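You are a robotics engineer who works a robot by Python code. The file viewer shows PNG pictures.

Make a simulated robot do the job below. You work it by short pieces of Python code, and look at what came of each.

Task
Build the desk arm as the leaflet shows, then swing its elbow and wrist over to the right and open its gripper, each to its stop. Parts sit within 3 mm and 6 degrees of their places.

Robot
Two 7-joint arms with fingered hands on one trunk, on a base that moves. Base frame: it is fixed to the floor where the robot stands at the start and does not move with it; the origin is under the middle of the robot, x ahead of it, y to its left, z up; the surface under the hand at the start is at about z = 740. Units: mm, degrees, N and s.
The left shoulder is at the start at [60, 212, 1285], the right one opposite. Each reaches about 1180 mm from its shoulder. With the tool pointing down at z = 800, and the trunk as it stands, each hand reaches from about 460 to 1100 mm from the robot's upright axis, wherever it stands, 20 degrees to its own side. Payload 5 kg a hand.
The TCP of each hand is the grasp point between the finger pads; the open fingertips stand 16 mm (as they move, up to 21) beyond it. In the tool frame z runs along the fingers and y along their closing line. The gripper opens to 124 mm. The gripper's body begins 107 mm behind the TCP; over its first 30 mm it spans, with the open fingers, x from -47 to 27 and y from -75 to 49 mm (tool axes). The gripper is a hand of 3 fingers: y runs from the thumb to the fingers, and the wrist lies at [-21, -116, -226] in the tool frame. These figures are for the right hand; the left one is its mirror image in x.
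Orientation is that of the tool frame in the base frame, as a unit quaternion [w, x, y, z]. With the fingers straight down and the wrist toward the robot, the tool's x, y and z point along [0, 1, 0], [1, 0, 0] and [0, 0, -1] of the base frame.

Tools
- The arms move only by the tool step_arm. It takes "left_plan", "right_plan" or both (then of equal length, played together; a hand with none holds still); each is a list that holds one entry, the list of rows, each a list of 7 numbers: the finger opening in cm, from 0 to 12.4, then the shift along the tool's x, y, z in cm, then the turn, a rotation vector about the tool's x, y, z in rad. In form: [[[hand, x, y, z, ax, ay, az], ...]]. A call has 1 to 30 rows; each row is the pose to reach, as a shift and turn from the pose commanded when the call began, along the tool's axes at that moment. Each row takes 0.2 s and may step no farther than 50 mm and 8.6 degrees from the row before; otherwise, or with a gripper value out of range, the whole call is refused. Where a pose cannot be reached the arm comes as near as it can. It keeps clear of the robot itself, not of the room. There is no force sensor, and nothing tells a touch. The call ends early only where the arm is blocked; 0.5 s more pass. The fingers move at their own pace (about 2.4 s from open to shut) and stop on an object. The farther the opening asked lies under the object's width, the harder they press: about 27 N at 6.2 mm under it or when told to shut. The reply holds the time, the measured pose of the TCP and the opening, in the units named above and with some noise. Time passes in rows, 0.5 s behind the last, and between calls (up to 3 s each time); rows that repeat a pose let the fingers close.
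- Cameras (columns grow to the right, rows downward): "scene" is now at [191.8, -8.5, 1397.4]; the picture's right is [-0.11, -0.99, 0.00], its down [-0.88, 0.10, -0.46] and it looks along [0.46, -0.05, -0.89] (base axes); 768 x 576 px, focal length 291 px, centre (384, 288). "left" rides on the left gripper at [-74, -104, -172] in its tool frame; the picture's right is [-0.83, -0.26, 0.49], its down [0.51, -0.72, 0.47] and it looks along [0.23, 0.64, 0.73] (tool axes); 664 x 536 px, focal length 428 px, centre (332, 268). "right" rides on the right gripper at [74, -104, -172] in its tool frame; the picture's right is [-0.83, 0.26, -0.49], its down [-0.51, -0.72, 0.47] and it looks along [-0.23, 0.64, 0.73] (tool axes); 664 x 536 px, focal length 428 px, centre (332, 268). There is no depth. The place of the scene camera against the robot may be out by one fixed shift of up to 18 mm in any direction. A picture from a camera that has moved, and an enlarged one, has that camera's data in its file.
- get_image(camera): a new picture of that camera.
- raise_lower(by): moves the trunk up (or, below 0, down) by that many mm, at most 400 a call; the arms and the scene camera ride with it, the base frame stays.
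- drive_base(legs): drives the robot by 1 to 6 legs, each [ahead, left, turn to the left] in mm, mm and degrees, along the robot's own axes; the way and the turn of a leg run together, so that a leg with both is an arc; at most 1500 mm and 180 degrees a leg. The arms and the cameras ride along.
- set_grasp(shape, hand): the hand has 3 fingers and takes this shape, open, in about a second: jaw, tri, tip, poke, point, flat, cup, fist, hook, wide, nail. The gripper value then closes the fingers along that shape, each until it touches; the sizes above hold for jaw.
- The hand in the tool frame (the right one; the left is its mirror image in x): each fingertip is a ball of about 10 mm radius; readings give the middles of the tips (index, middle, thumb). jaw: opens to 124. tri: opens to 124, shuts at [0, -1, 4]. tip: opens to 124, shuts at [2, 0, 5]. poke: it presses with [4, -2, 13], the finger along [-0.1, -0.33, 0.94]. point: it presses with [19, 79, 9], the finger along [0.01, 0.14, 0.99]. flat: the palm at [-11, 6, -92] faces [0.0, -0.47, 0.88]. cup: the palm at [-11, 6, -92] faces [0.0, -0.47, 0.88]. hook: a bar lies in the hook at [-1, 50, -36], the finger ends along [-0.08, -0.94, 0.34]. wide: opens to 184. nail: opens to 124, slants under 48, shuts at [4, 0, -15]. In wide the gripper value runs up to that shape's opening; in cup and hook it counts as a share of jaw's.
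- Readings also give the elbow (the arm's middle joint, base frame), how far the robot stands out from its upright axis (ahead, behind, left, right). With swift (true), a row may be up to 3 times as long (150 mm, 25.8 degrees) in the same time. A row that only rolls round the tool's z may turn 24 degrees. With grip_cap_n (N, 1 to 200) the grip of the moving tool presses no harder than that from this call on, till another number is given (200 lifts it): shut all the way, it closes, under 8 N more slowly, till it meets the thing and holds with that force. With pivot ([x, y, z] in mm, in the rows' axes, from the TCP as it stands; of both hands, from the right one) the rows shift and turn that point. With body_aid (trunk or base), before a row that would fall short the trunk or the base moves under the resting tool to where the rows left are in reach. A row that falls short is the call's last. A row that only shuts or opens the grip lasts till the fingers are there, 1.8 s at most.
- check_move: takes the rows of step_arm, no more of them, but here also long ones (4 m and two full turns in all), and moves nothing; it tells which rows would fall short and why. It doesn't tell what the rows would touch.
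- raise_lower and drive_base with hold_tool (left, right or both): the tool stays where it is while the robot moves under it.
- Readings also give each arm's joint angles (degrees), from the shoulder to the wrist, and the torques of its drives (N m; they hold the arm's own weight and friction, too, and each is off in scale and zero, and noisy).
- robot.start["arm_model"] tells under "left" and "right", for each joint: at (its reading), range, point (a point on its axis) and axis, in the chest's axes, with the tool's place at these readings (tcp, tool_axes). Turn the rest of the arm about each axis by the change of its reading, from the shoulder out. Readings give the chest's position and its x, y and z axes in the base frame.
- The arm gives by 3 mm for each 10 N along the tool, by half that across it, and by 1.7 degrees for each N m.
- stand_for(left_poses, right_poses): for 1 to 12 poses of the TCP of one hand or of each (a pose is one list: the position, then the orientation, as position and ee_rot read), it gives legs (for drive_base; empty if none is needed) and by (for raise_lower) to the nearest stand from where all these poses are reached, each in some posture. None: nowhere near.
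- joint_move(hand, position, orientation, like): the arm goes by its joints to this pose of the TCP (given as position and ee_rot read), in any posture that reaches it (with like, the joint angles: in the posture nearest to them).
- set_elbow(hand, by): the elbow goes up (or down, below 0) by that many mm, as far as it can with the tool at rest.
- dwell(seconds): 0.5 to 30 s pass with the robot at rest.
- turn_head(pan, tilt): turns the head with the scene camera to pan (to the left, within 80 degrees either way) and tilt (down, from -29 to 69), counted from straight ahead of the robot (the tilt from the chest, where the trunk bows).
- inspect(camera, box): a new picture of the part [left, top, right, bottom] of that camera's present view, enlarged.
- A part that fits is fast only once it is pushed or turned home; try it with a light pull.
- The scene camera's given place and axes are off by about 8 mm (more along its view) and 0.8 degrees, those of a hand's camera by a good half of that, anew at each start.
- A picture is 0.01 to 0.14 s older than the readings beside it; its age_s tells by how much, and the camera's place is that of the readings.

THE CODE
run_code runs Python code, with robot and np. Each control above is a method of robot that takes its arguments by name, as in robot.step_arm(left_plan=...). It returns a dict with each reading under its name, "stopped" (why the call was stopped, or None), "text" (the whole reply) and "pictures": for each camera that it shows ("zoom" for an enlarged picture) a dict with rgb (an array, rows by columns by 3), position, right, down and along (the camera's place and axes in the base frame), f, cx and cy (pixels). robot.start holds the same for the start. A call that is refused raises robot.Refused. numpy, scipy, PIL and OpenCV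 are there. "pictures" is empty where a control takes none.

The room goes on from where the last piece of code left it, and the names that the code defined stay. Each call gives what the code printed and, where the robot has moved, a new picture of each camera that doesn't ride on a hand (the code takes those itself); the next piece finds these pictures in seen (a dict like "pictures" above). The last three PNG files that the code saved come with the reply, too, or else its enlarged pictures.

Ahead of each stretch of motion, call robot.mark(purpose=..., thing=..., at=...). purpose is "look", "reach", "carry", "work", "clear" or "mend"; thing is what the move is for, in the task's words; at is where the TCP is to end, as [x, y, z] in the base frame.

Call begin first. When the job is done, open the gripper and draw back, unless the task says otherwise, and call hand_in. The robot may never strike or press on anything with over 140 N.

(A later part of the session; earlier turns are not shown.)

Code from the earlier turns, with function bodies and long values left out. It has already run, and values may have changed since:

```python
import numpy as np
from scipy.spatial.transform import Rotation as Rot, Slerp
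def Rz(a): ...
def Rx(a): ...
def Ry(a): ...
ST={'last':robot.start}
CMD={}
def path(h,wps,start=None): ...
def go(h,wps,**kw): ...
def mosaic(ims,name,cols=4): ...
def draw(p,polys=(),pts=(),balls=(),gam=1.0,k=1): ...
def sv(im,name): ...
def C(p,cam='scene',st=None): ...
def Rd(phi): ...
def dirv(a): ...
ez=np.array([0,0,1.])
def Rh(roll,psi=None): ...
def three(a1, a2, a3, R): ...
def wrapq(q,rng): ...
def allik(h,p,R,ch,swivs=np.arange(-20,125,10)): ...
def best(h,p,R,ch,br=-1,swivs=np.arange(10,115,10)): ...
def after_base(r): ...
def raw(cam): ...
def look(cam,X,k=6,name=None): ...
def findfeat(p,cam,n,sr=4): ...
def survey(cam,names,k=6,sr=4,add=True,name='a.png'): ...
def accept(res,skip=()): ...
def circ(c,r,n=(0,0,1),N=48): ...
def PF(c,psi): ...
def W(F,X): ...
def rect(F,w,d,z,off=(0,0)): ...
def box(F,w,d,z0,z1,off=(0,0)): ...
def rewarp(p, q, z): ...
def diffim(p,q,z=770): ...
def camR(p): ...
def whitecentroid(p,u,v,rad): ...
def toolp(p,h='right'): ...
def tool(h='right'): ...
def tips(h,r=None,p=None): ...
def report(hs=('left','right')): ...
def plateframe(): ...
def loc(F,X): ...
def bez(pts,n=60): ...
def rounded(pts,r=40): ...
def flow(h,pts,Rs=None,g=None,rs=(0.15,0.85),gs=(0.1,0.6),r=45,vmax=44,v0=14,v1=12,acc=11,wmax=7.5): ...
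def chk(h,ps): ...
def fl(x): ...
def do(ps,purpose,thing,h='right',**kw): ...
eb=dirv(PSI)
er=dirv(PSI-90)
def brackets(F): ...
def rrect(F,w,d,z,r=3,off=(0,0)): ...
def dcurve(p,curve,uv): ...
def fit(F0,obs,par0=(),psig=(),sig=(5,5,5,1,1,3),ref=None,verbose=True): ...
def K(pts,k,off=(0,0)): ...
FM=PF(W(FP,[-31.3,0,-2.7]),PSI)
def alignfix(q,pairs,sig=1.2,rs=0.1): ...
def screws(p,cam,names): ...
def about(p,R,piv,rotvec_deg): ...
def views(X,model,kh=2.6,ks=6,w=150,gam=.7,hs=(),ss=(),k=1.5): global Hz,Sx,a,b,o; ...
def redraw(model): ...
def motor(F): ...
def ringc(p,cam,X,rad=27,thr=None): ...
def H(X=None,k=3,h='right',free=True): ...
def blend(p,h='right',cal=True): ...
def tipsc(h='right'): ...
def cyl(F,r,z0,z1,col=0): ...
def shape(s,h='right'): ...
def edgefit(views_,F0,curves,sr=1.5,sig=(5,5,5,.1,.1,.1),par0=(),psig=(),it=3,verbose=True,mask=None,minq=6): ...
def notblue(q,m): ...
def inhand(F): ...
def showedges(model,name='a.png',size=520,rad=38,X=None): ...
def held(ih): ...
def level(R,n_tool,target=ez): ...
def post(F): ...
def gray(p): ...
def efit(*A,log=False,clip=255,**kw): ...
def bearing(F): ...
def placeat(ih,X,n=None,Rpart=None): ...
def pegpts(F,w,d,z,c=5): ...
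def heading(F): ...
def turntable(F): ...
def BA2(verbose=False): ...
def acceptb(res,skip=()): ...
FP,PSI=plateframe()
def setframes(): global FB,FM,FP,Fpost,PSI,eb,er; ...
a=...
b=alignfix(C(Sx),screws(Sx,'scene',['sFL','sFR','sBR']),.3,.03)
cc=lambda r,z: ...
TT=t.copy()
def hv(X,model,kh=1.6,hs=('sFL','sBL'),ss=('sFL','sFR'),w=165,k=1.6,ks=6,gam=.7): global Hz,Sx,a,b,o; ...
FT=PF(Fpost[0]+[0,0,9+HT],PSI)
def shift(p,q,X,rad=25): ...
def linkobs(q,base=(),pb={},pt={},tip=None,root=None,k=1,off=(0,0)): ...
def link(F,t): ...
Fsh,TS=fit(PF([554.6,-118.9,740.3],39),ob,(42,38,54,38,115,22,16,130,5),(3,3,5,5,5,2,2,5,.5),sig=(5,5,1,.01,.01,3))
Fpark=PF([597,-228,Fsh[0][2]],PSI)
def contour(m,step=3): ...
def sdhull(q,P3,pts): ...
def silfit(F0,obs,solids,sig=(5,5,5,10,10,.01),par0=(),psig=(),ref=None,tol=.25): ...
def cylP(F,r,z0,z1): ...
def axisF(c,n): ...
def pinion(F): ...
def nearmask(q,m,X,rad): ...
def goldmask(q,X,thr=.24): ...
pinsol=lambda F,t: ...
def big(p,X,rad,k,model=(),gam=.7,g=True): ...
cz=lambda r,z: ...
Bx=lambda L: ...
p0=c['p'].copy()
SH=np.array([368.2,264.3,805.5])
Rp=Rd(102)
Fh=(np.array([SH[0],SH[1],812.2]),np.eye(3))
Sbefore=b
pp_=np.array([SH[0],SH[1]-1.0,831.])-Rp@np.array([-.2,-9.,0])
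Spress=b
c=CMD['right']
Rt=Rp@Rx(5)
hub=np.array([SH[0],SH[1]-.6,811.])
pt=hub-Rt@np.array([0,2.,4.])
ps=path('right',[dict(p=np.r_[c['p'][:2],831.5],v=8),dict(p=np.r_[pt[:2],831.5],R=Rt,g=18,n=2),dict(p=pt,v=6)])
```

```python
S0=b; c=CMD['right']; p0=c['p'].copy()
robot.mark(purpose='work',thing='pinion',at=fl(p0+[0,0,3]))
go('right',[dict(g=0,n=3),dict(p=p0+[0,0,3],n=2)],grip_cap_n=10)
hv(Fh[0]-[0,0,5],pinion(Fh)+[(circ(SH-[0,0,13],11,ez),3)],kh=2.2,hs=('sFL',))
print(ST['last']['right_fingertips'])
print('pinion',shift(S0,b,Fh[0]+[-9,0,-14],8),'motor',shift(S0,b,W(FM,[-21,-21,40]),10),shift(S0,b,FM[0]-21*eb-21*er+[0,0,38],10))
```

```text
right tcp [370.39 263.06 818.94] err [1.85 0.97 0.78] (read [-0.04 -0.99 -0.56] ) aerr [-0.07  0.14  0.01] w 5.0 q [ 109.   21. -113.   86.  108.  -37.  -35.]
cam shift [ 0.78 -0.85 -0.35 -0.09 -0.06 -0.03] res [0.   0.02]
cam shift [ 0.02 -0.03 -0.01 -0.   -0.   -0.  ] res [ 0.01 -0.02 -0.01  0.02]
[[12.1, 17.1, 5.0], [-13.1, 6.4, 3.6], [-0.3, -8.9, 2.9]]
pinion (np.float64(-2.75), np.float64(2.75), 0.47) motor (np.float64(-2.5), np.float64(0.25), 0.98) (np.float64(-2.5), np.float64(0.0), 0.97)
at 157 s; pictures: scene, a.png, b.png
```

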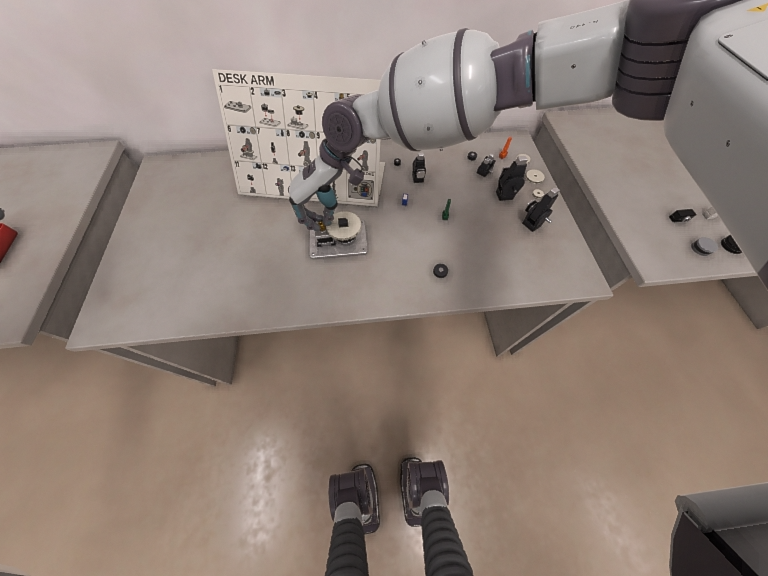

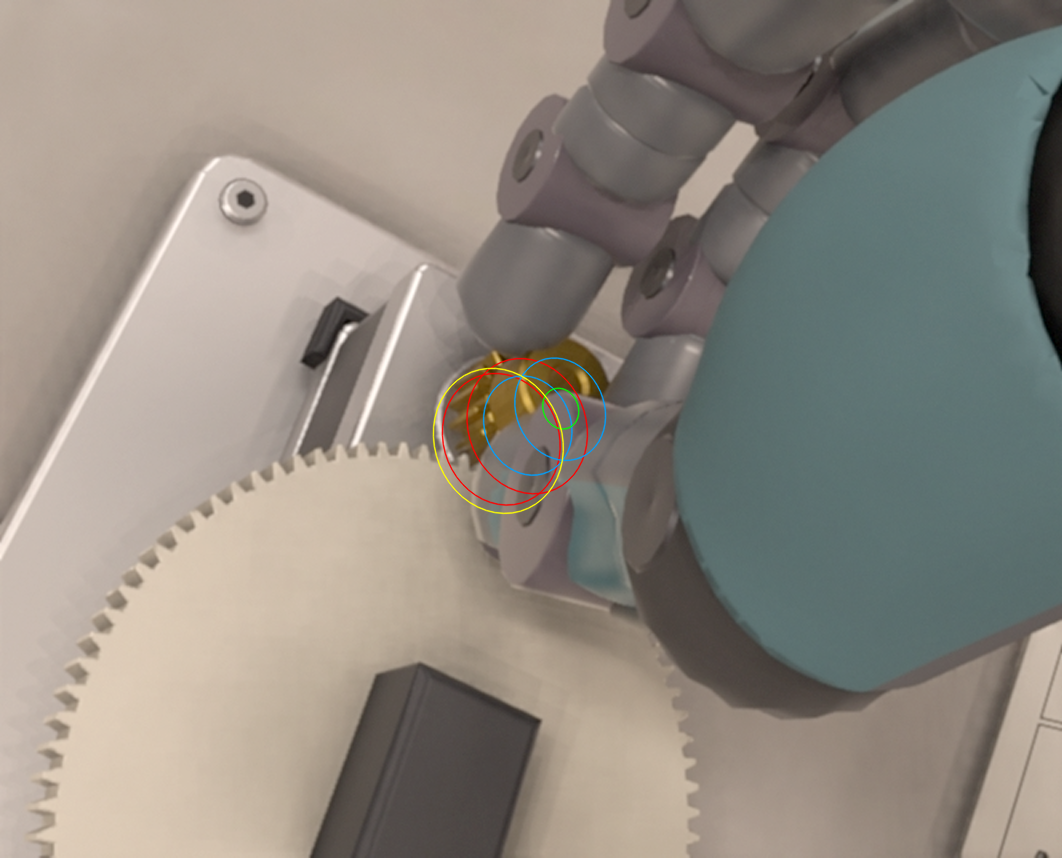

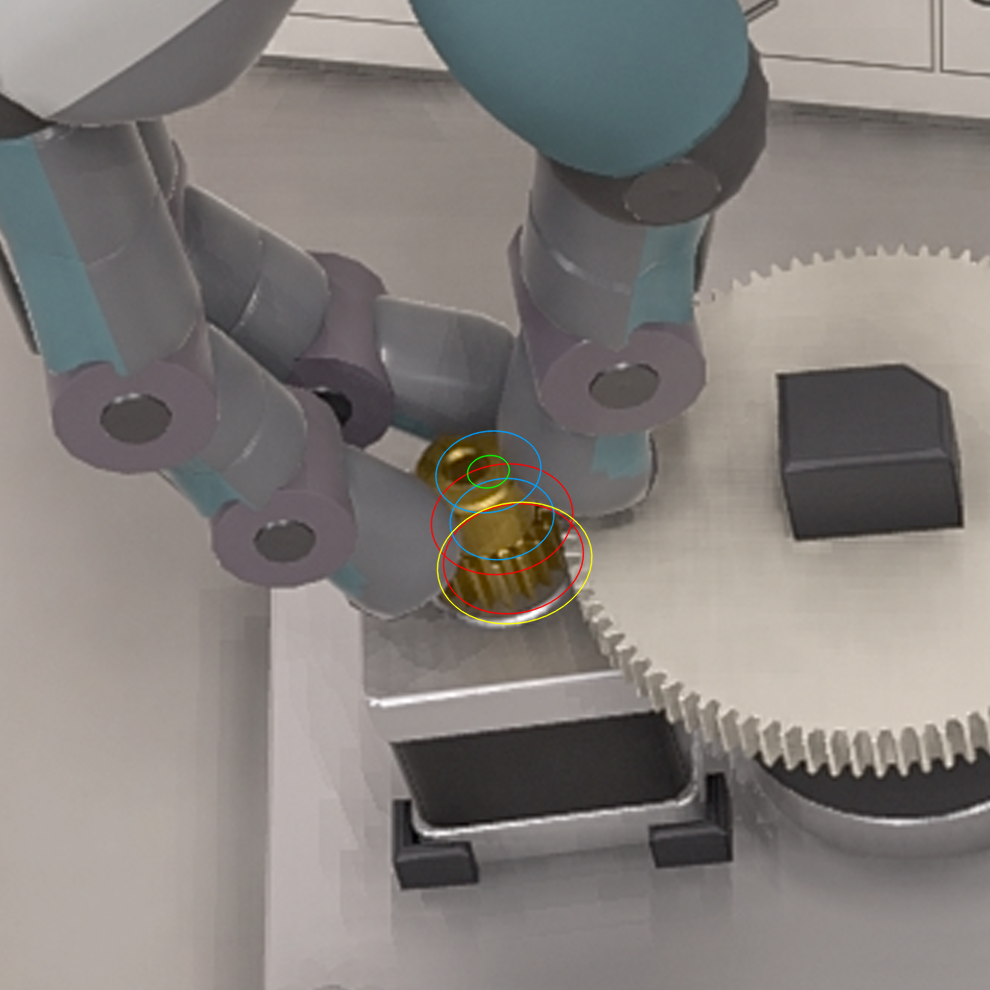

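```python
Xc=np.array([SH[0],SH[1],797.])
mosaic([draw(big(q,Xc,58,4.5),[],gam=.6) for q in (Sbefore,S0,b)],'a.png')
sv(draw(big(a,Xc,130,4),[],gam=.6),'b.png')
```

```text
at 157 s; pictures: a.png, b.png
```

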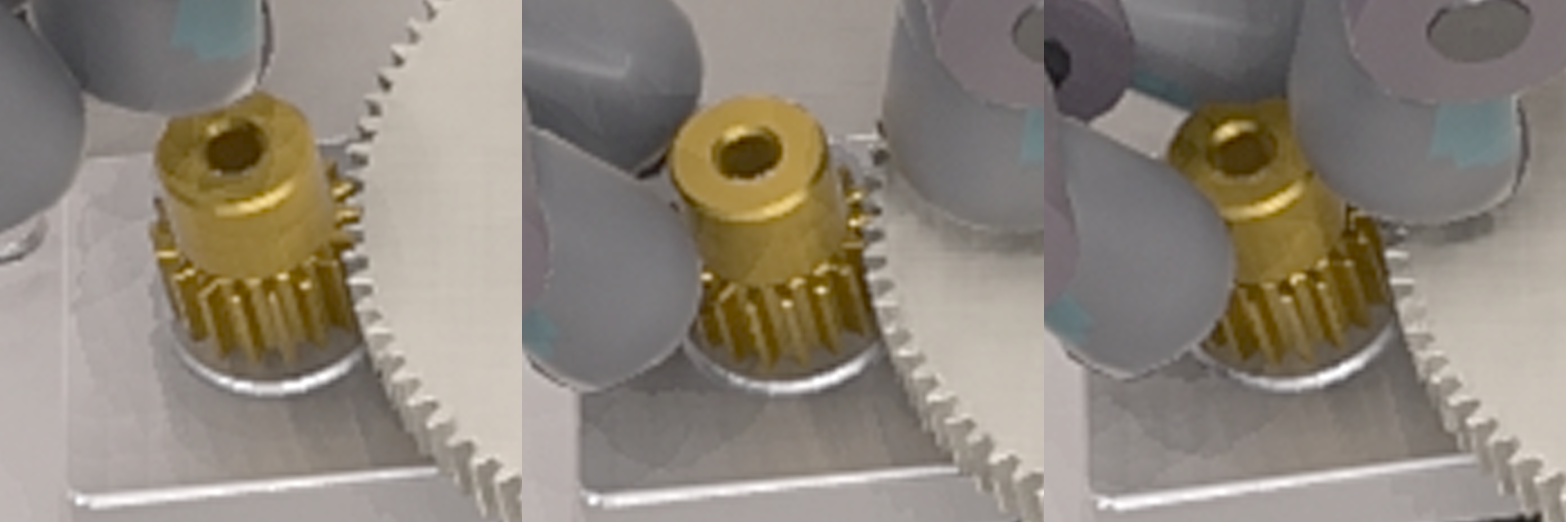

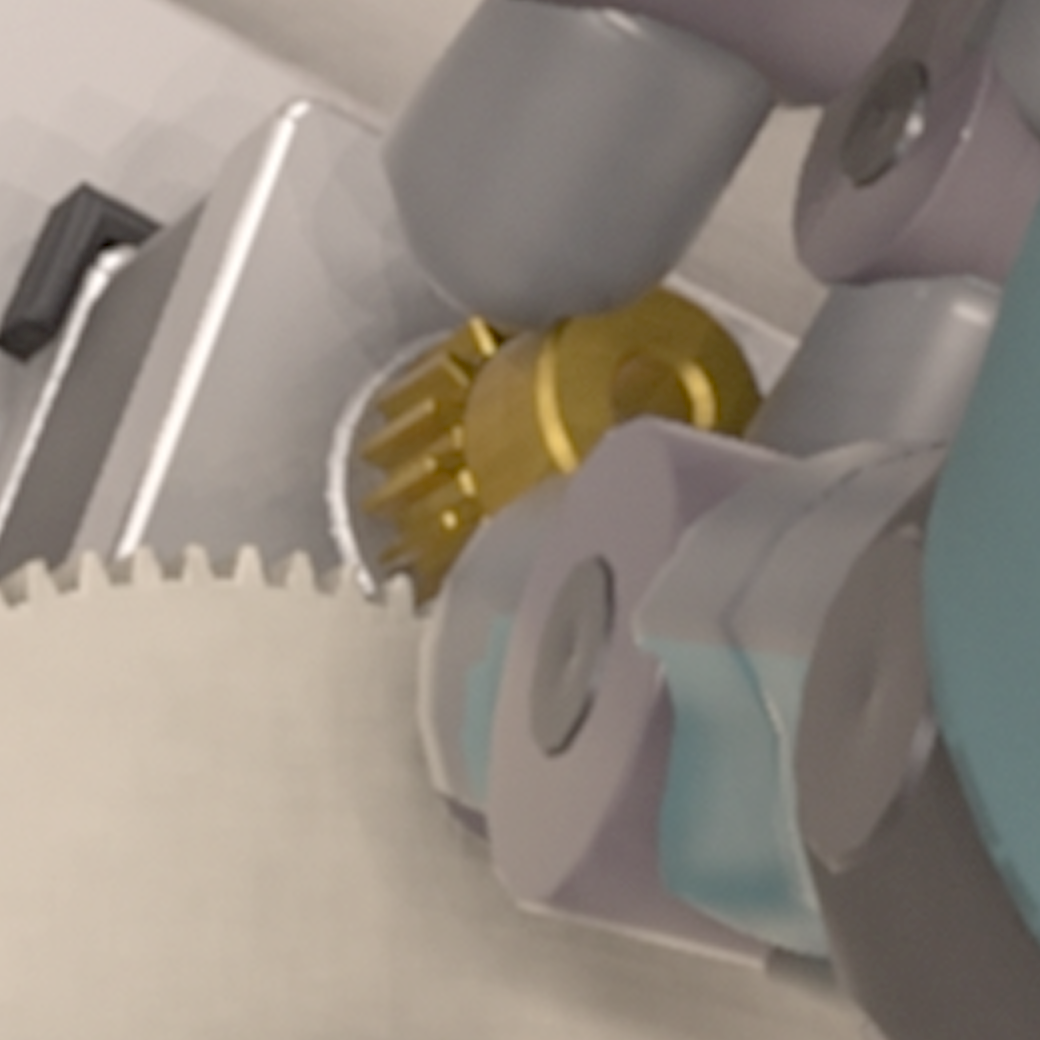

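```python
c=CMD['right']; p0=c['p'].copy()
hub=np.array([SH[0]+.1,SH[1]+.3,0])
Rn=Rd(PSI+3)@Ry(-5); print('finger z',[(Rn@np.array(t))[2] for t in ([12,11,4.9],[-12,11,4.9],[0,-15,3.3])])
pn=hub-Rn@np.array([0,2.,4.5]); pn[2]=814.3
ps=path('right',[dict(g=20,n=2)])
R0=c['R']; N=11; sl=Slerp([0,1],Rot.from_matrix([R0,Rn]))
for i in range(1,N+1):
    t=i/N; R=sl(t).as_matrix(); p=hub-R@np.array([0,2.,4.5]); p[2]=820.5 if t<.8 else (819 if t<.95 else 817); ps.append((p,R,20))
ps.append((pn,Rn,20))
print(pn, chk('right',ps))
```

```text
finger z [np.float64(-5.927222933621453), np.float64(-3.835485107677656), np.float64(-3.2874425037027604)]
every row is in reach
[366.27 264.44 814.3 ] True
at 157 s; pictures: scene
```

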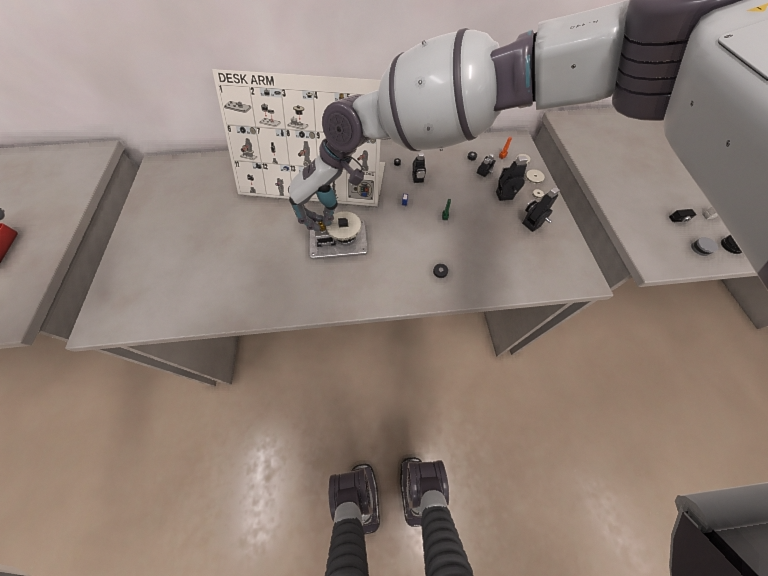

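```python
Rn=Rd(PSI+3)@Ry(-5)@Rx(-2.5); print('finger z',[(Rn@np.array(t))[2] for t in ([12,11,4.9],[-12,11,4.9],[0,-15,3.3])])
pn=hub-Rn@np.array([0,2.,4.5]); pn[2]=813.7
ps=path('right',[dict(g=20,n=2)]); sl=Slerp([0,1],Rot.from_matrix([R0,Rn]))
for i in range(1,N+1):
    t=i/N; R=sl(t).as_matrix(); p=hub-R@np.array([0,2.,4.5]); p[2]=820.5 if t<.8 else (819 if t<.95 else 817); ps.append((p,R,20))
ps.append((pn,Rn,20))
do(ps,'reach','pinion',grip_cap_n=200)
hv(Fh[0]-[0,0,15],pinion(Fh)+[(circ(SH-[0,0,13],11,ez),3)],kh=2.2,hs=(),ss=())
print(ST['last']['right_fingertips'])
```

```text
finger z [np.float64(-5.44458953951235), np.float64(-3.352851713568554), np.float64(-3.9361146232872195)]
every row is in reach
right tcp [366.42 264.78 816.63] err [0.33 0.41 2.93] (read [ 0.82 -0.48  1.8 ] ) aerr [0.03 0.01 0.13] w 21.1 q [ 102.   17. -109.  102.   34.  -77.   96.]
[[11.6, 19.2, 5.4], [-12.0, 19.3, 4.4], [0.1, -19.5, 3.6]]
at 162 s; pictures: scene, a.png, b.png
```

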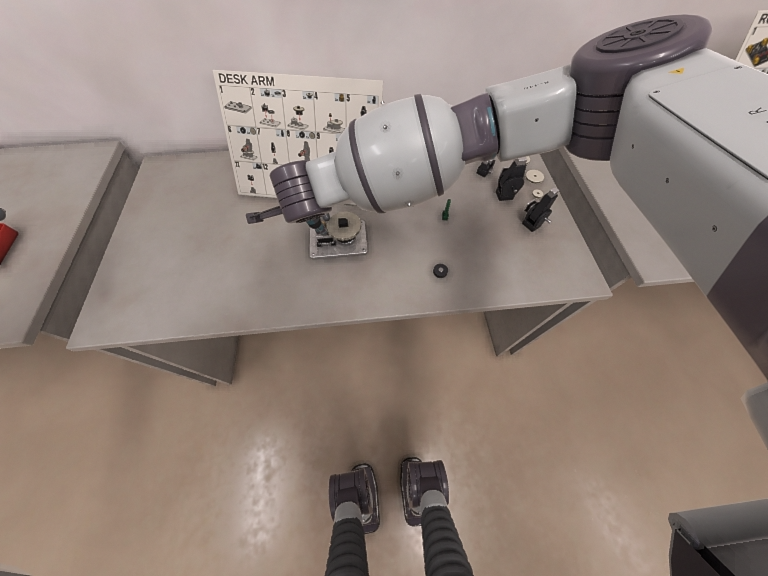

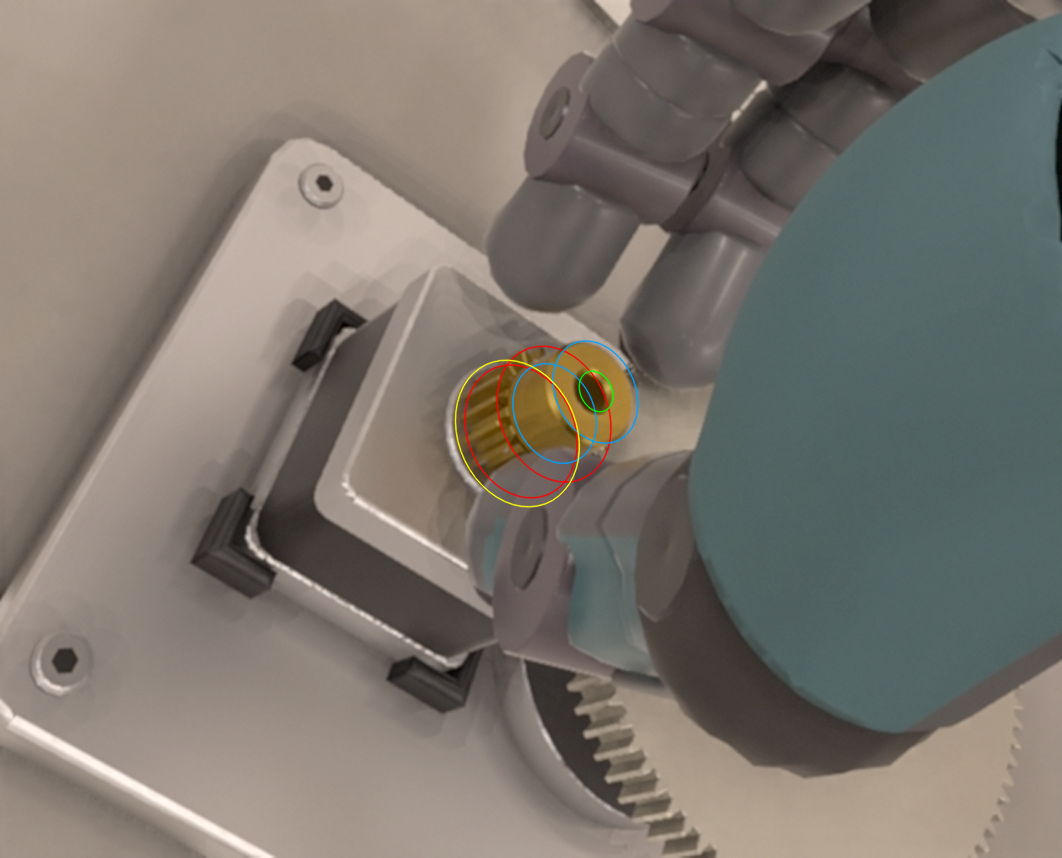

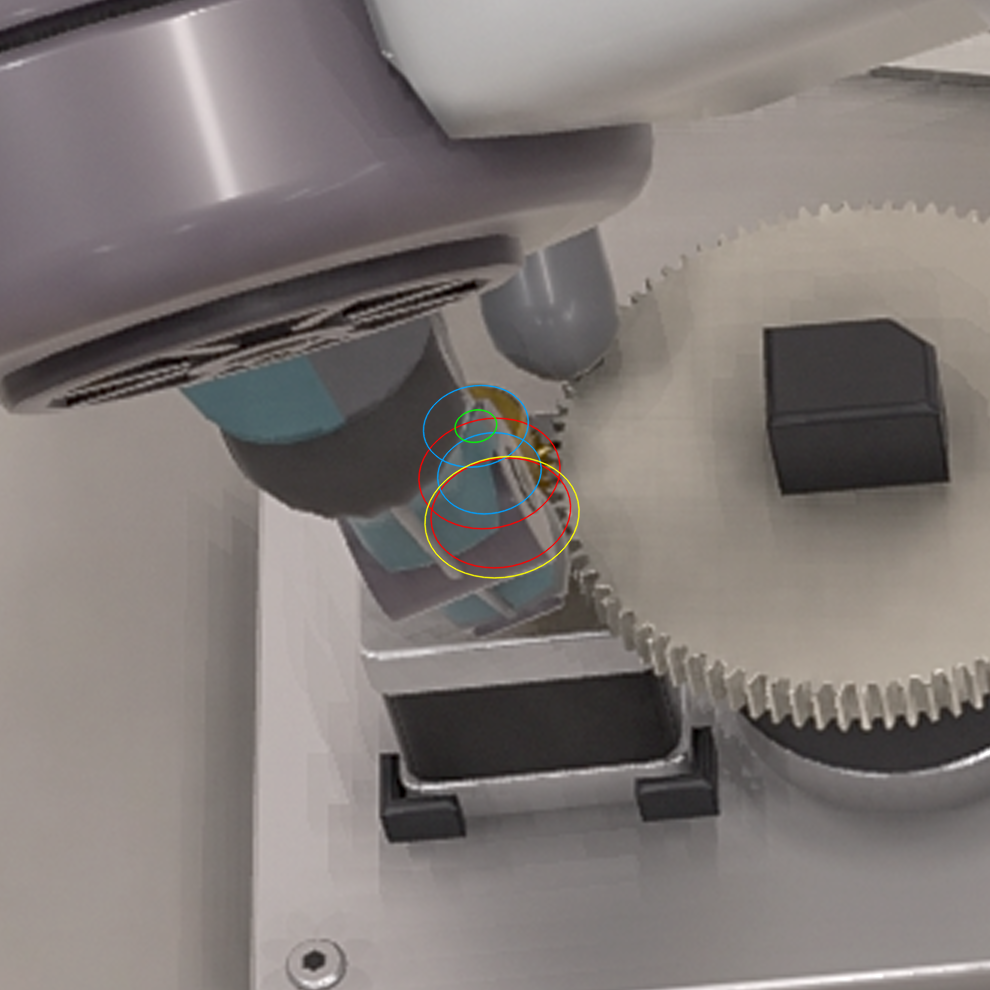

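```python
c=CMD['right']; A0=a; S0=b
pc=c['p']+[0,0,2.6]
piv=pc+c['R']@np.array([-12,11,4.9]); ax=c['R']@np.array([12,26,0.])/28.6
for sg in (1,-1):
    Q=Rot.from_rotvec(ax*np.radians(7*sg)).as_matrix(); p2=piv+Q@(pc-piv); R2=Q@c['R']
    zs=[(p2+R2@np.array(t))[2] for t in ([12,11,4.9],[-12,11,4.9],[0,-15,3.3])]
    if zs[0]<zs[1]-3: break
print(p2,zs)
ps=path('right',[dict(p=p2,R=R2,n=2)])
do(ps,'reach','pinion',quiet=True)
robot.mark(purpose='work',thing='pinion',at=fl(p2+[0,0,3]))
go('right',[dict(g=0,n=3)],grip_cap_n=12)
A1=H(Xc,2.2); print(ST['last']['right_fingertips']); S1=C(look('scene',Xc,6))
go('right',[dict(p=p2+[0,0,3.],n=2)])
A2=H(Xc,2.2); print(ST['last']['right_fingertips']); S2=C(look('scene',Xc,6))
mosaic([draw(big(q,Xc-[0,0,12],230,1.15),[],gam=.6) for q in (A0,A1,A2)],'a.png')
mosaic([draw(big(q,Xc-[0,0,25]-20*eb,90,2.9),[],gam=.6) for q in (S0,S1,S2)],'b.png')
for q in (S1,S2): print([shift(S0,q,FM[0]-21*eb+s*er+[0,0,6],10) for s in (-10,10)])
```

```text
[365.9  264.6  814.33] [np.float64(808.2249492715636), np.float64(812.9471482864315), np.float64(809.7025205408127)]
every row is in reach
right tcp [364.09 265.55 814.56] err [-1.81  0.95  0.22] (read [ 0.2   1.5  -0.13] ) aerr [-0.07  0.2  -0.09] w 6.2 q [ 103.   14. -111.  101.   32.  -83.   95.]
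[[12.5, 10.3, 5.1], [-12.9, 10.3, 3.9], [-0.5, -14.2, 2.8]]
right tcp [364.99 265.94 816.81] err [-0.9   1.33 -0.52] (read [-0.3   1.7   0.07] ) aerr [-0.22  0.25 -0.06] w 4.2 q [ 103.   14. -110.  101.   33.  -83.   95.]
[[12.0, 9.2, 5.1], [-12.9, 10.3, 3.9], [0.1, -13.2, 2.5]]
[(np.float64(3.5), np.float64(-1.25), 0.99), (np.float64(-0.5), np.float64(-0.75), 0.91)]
[(np.float64(-3.5), np.float64(-3.5), 0.97), (np.float64(-3.5), np.float64(-3.5), 0.81)]
at 165 s; pictures: scene, a.png, b.png
```

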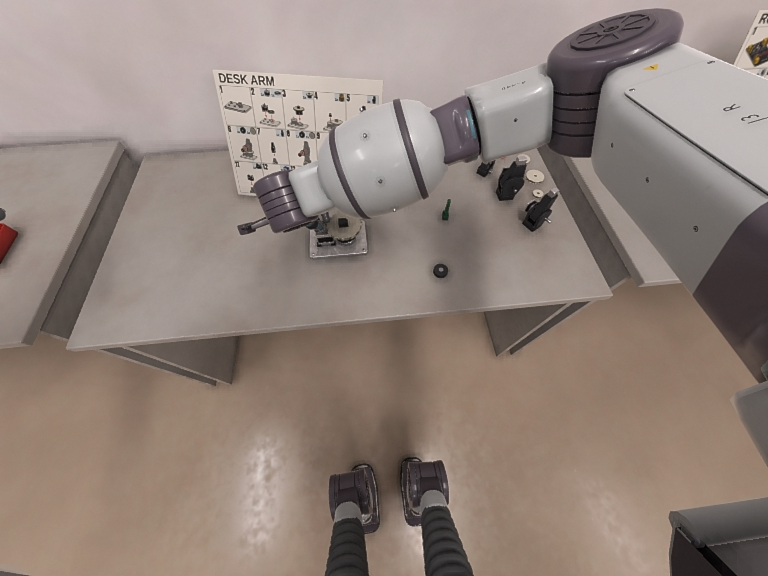

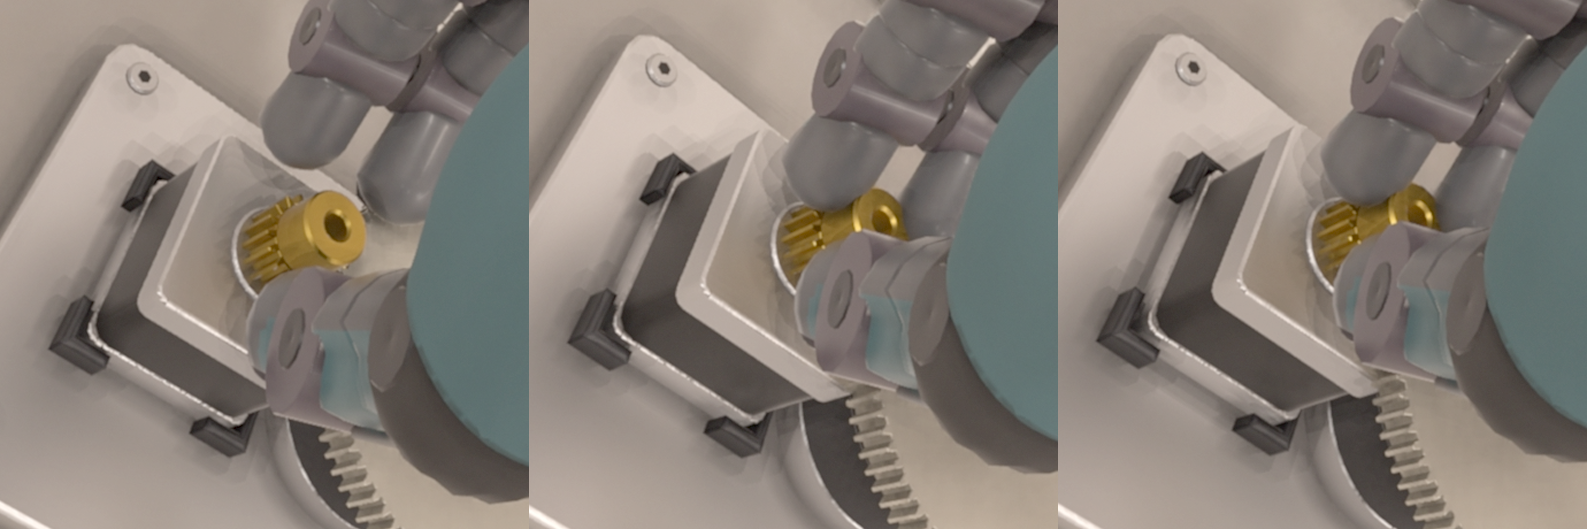

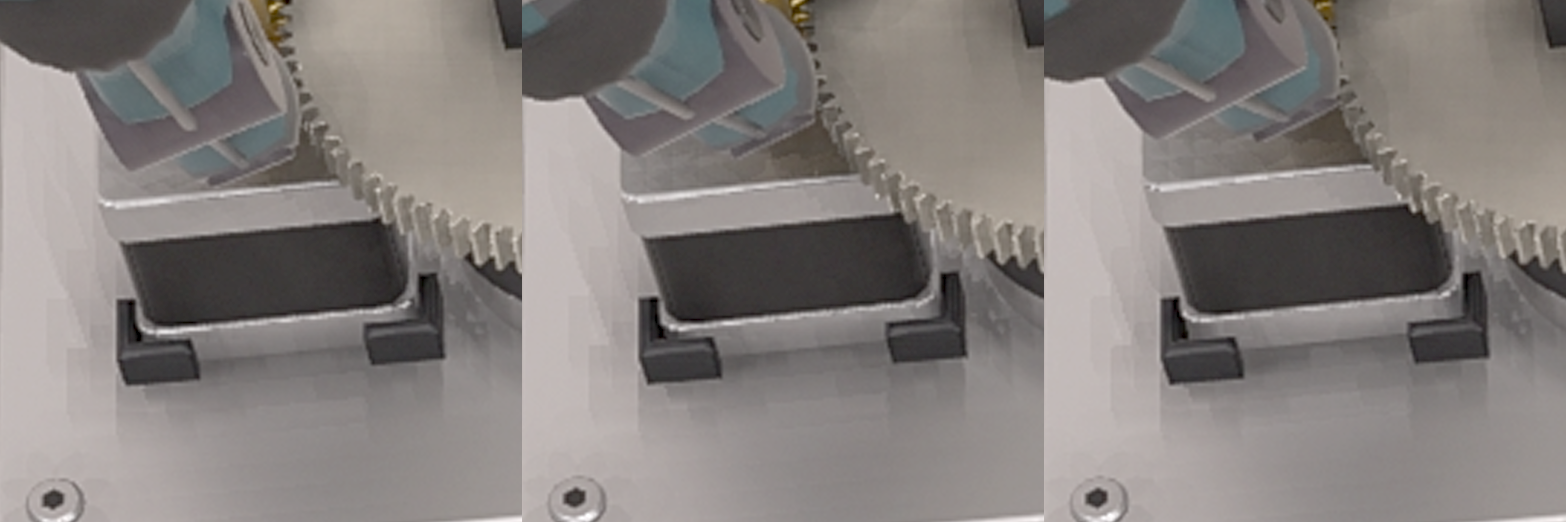

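```python
c=CMD['right']; p0=c['p']-[0,0,3.3]
robot.mark(purpose='clear',thing='pinion',at=fl(p0+[0,0,30]))
go('right',[dict(p=p0,n=1),dict(g=26,n=2)],grip_cap_n=200,quiet=True)
print(Fpark[0],heading(Fpark))
FSh=(Fpark[0]-[2,0,0],Fpark[1]); hd=heading(FSh)
ph=W(FSh,[0,0,104.5+46])
ps=flow('right',[np.r_[p0[:2],915],np.r_[ph[:2],925],ph],Rs=[Rd(hd)],g=46,gs=(.15,.6),r=50,v0=9)
do(ps,'reach','shoulder link')
hv(W(FSh,[0,0,90]),link(FSh,TS),kh=1.5,hs=(),ss=(),ks=5,w=170)
```

```text
[ 597.   -228.    742.77] 12.68570925859862
every row is in reach
right tcp [ 596.   -227.82  894.02] err [1.   0.18 0.76] (read [ 1.6  -1.2   0.43] ) aerr [-0.03  0.05  0.16] w 46.4 q [ 113.   64. -110.   93.   61.  -40.   46.]
at 171 s; pictures: scene, a.png, b.png
```

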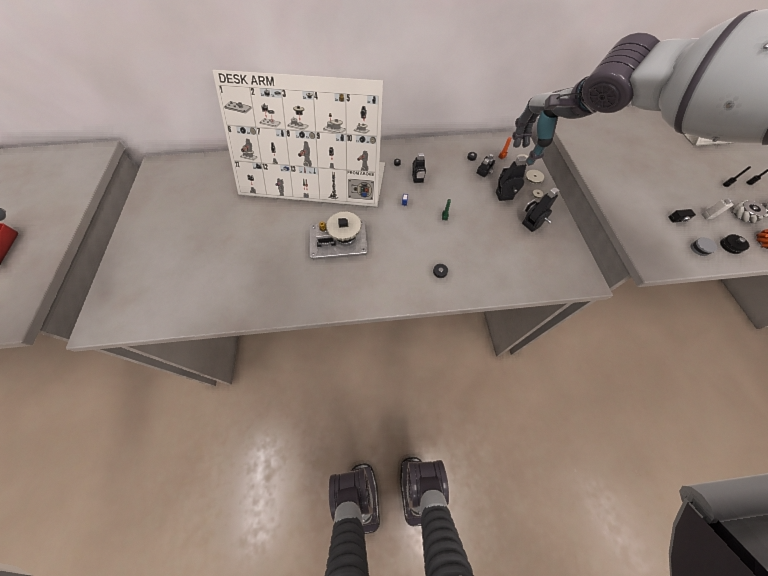

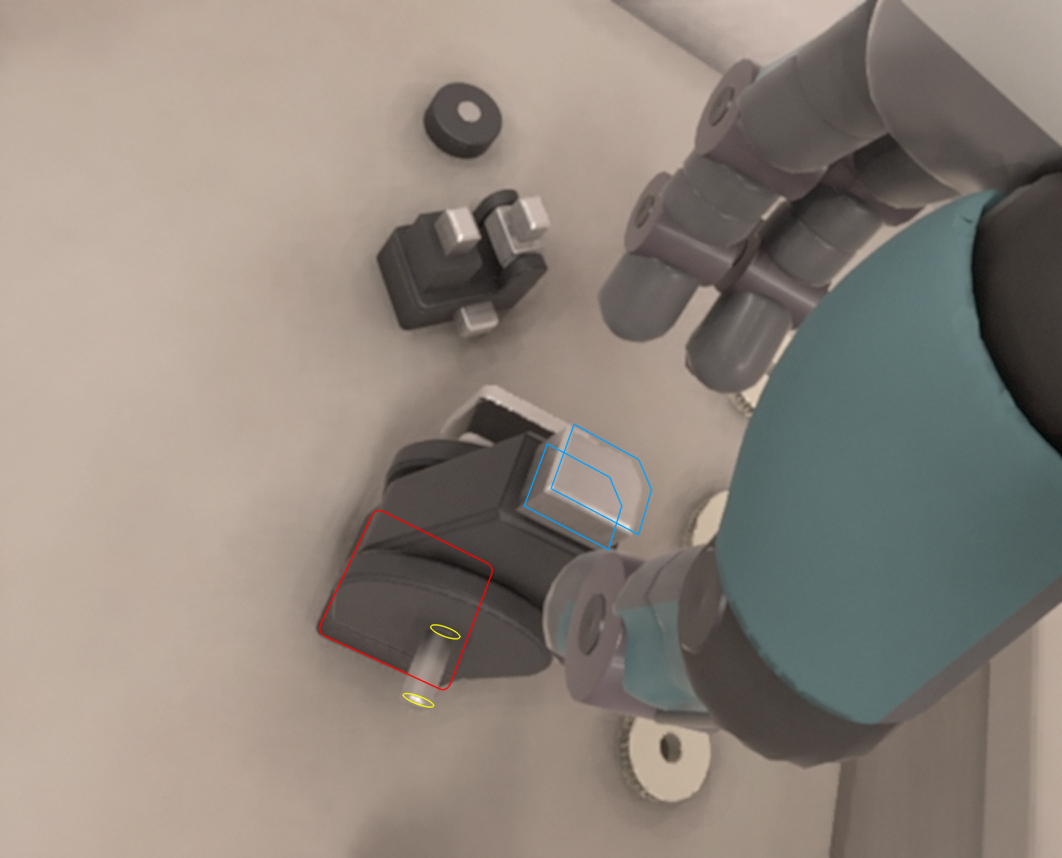

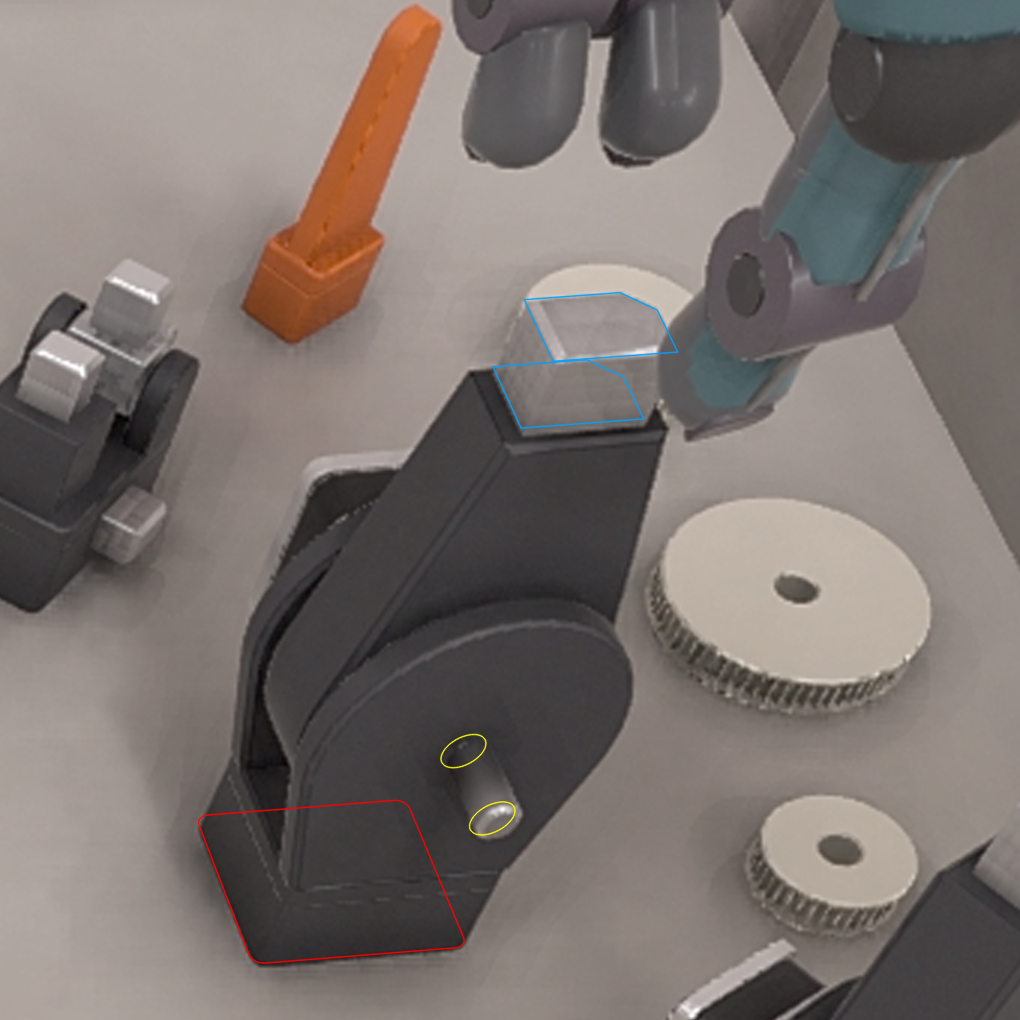

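```python
print(TT,TS,FT[0],heading(FT))
Hsh=a; Ssh=b
Sp=look('scene',FT[0]+[0,15,-10],6); bp_=alignfix(C(Sp),screws(Sp,'scene',('sFL','sFR')),.3,.03)
FT2=(FT[0]+[0,0,1.2],FT[1])
sv(draw(bp_,turntable(FT2)+motor(FM)+pinion(Fh),gam=.7,k=2),'a.png')
Bq=big(bp_,FT2[0]+[0,0,8],50,9); sv(draw(Bq,[],gam=.5),'b.png')
```

```text
[22.94 17.18 15.29  5.54 44.78  7.73 26.84] [ 43.53  40.22  52.19  37.43 115.2   22.1   15.85 129.94   5.  ] [379.82 212.72 801.27] 12.677663051651464
cam shift [ 0.04 -0.06 -0.   -0.01 -0.   -0.01] res [ 0.02 -0.02 -0.01  0.01]
at 171 s; pictures: a.png, b.png
```

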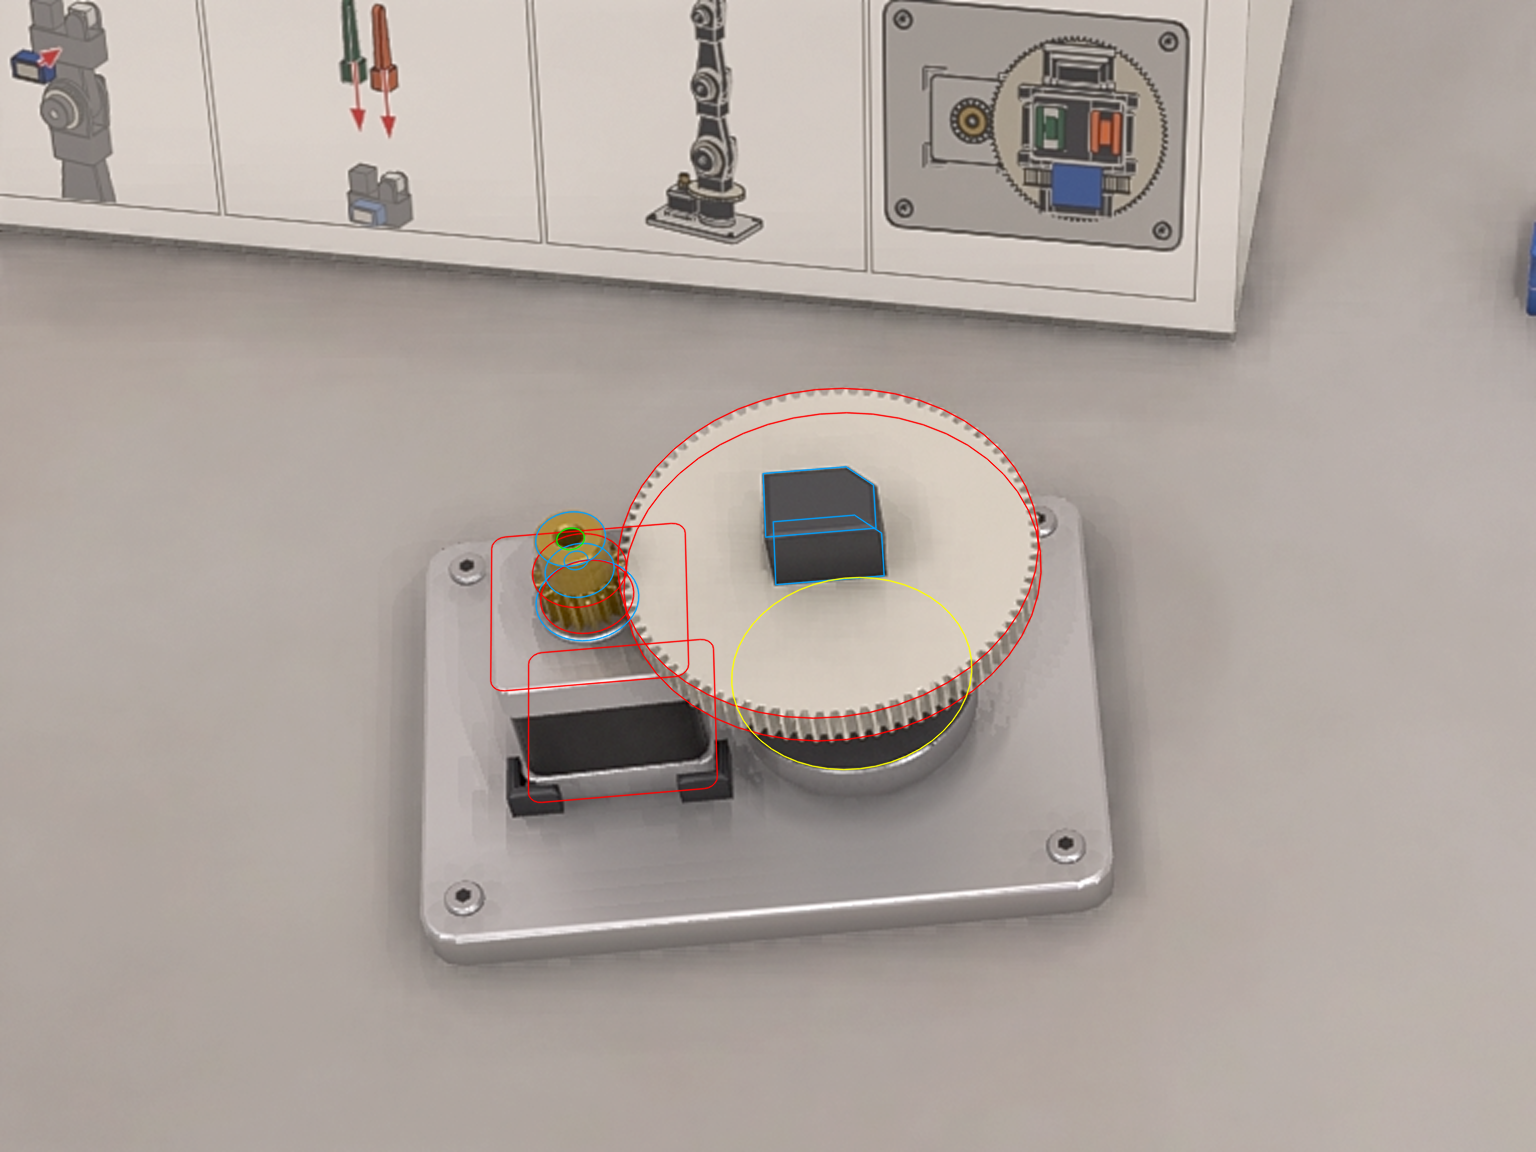

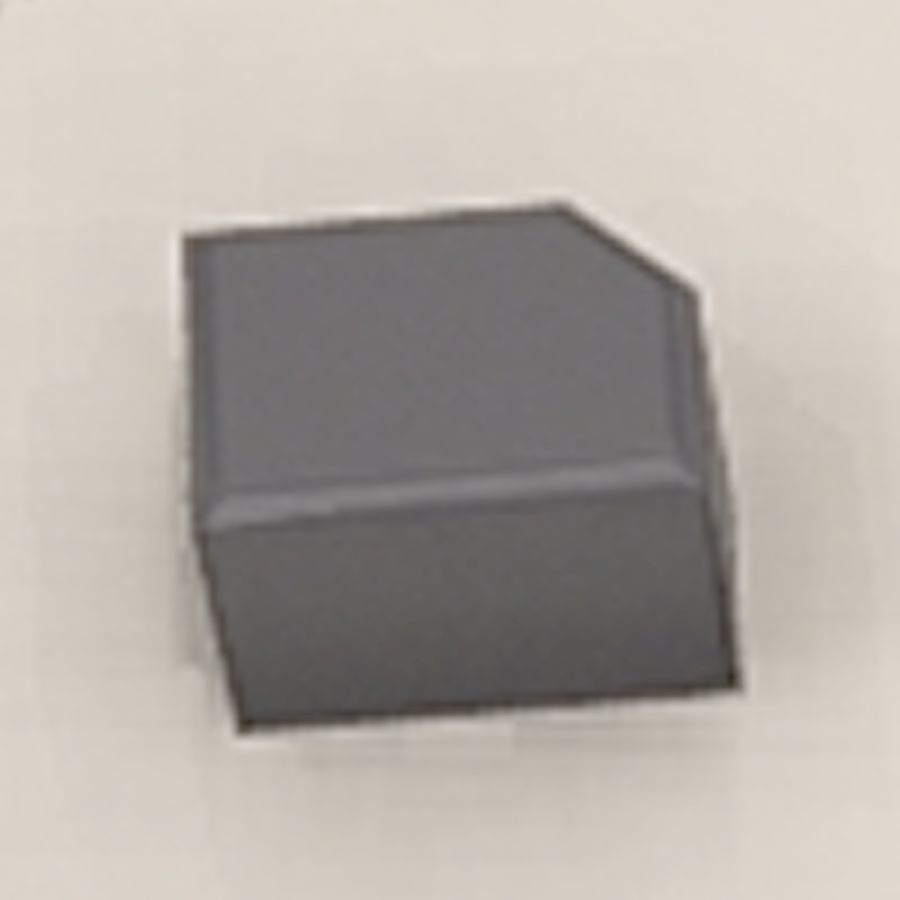

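```python
FSh=(FSh[0]+[-.3,.5,0],FSh[1])
pg=W(FSh,[0,0,102])
ps=path('right',[dict(p=pg+[0,0,14],g=40,v=16),dict(p=pg,g=34,v=7)])
do(ps,'reach','shoulder link',quiet=True)
go('right',[dict(g=26,n=1),dict(g=20,n=1),dict(g=11,n=2)])
hv(W(FSh,[0,0,70]),link(FSh,TS),kh=1.5,hs=(),ss=(),ks=5,w=170)
print(ST['last']['right_fingertips'])
```

```text
every row is in reach
right tcp [ 594.03 -228.28  845.32] err [-0.67 -0.78  0.55] (read [ 0.5  -0.8   0.03] ) aerr [-0.07 -0.03  0.04] w 18.9 q [ 109.   62. -111.   90.   57.  -36.   50.]
[[12.0, 16.6, 3.6], [-12.2, 18.6, 3.6], [0.5, -19.2, 2.9]]
at 174 s; pictures: scene, a.png, b.png
```

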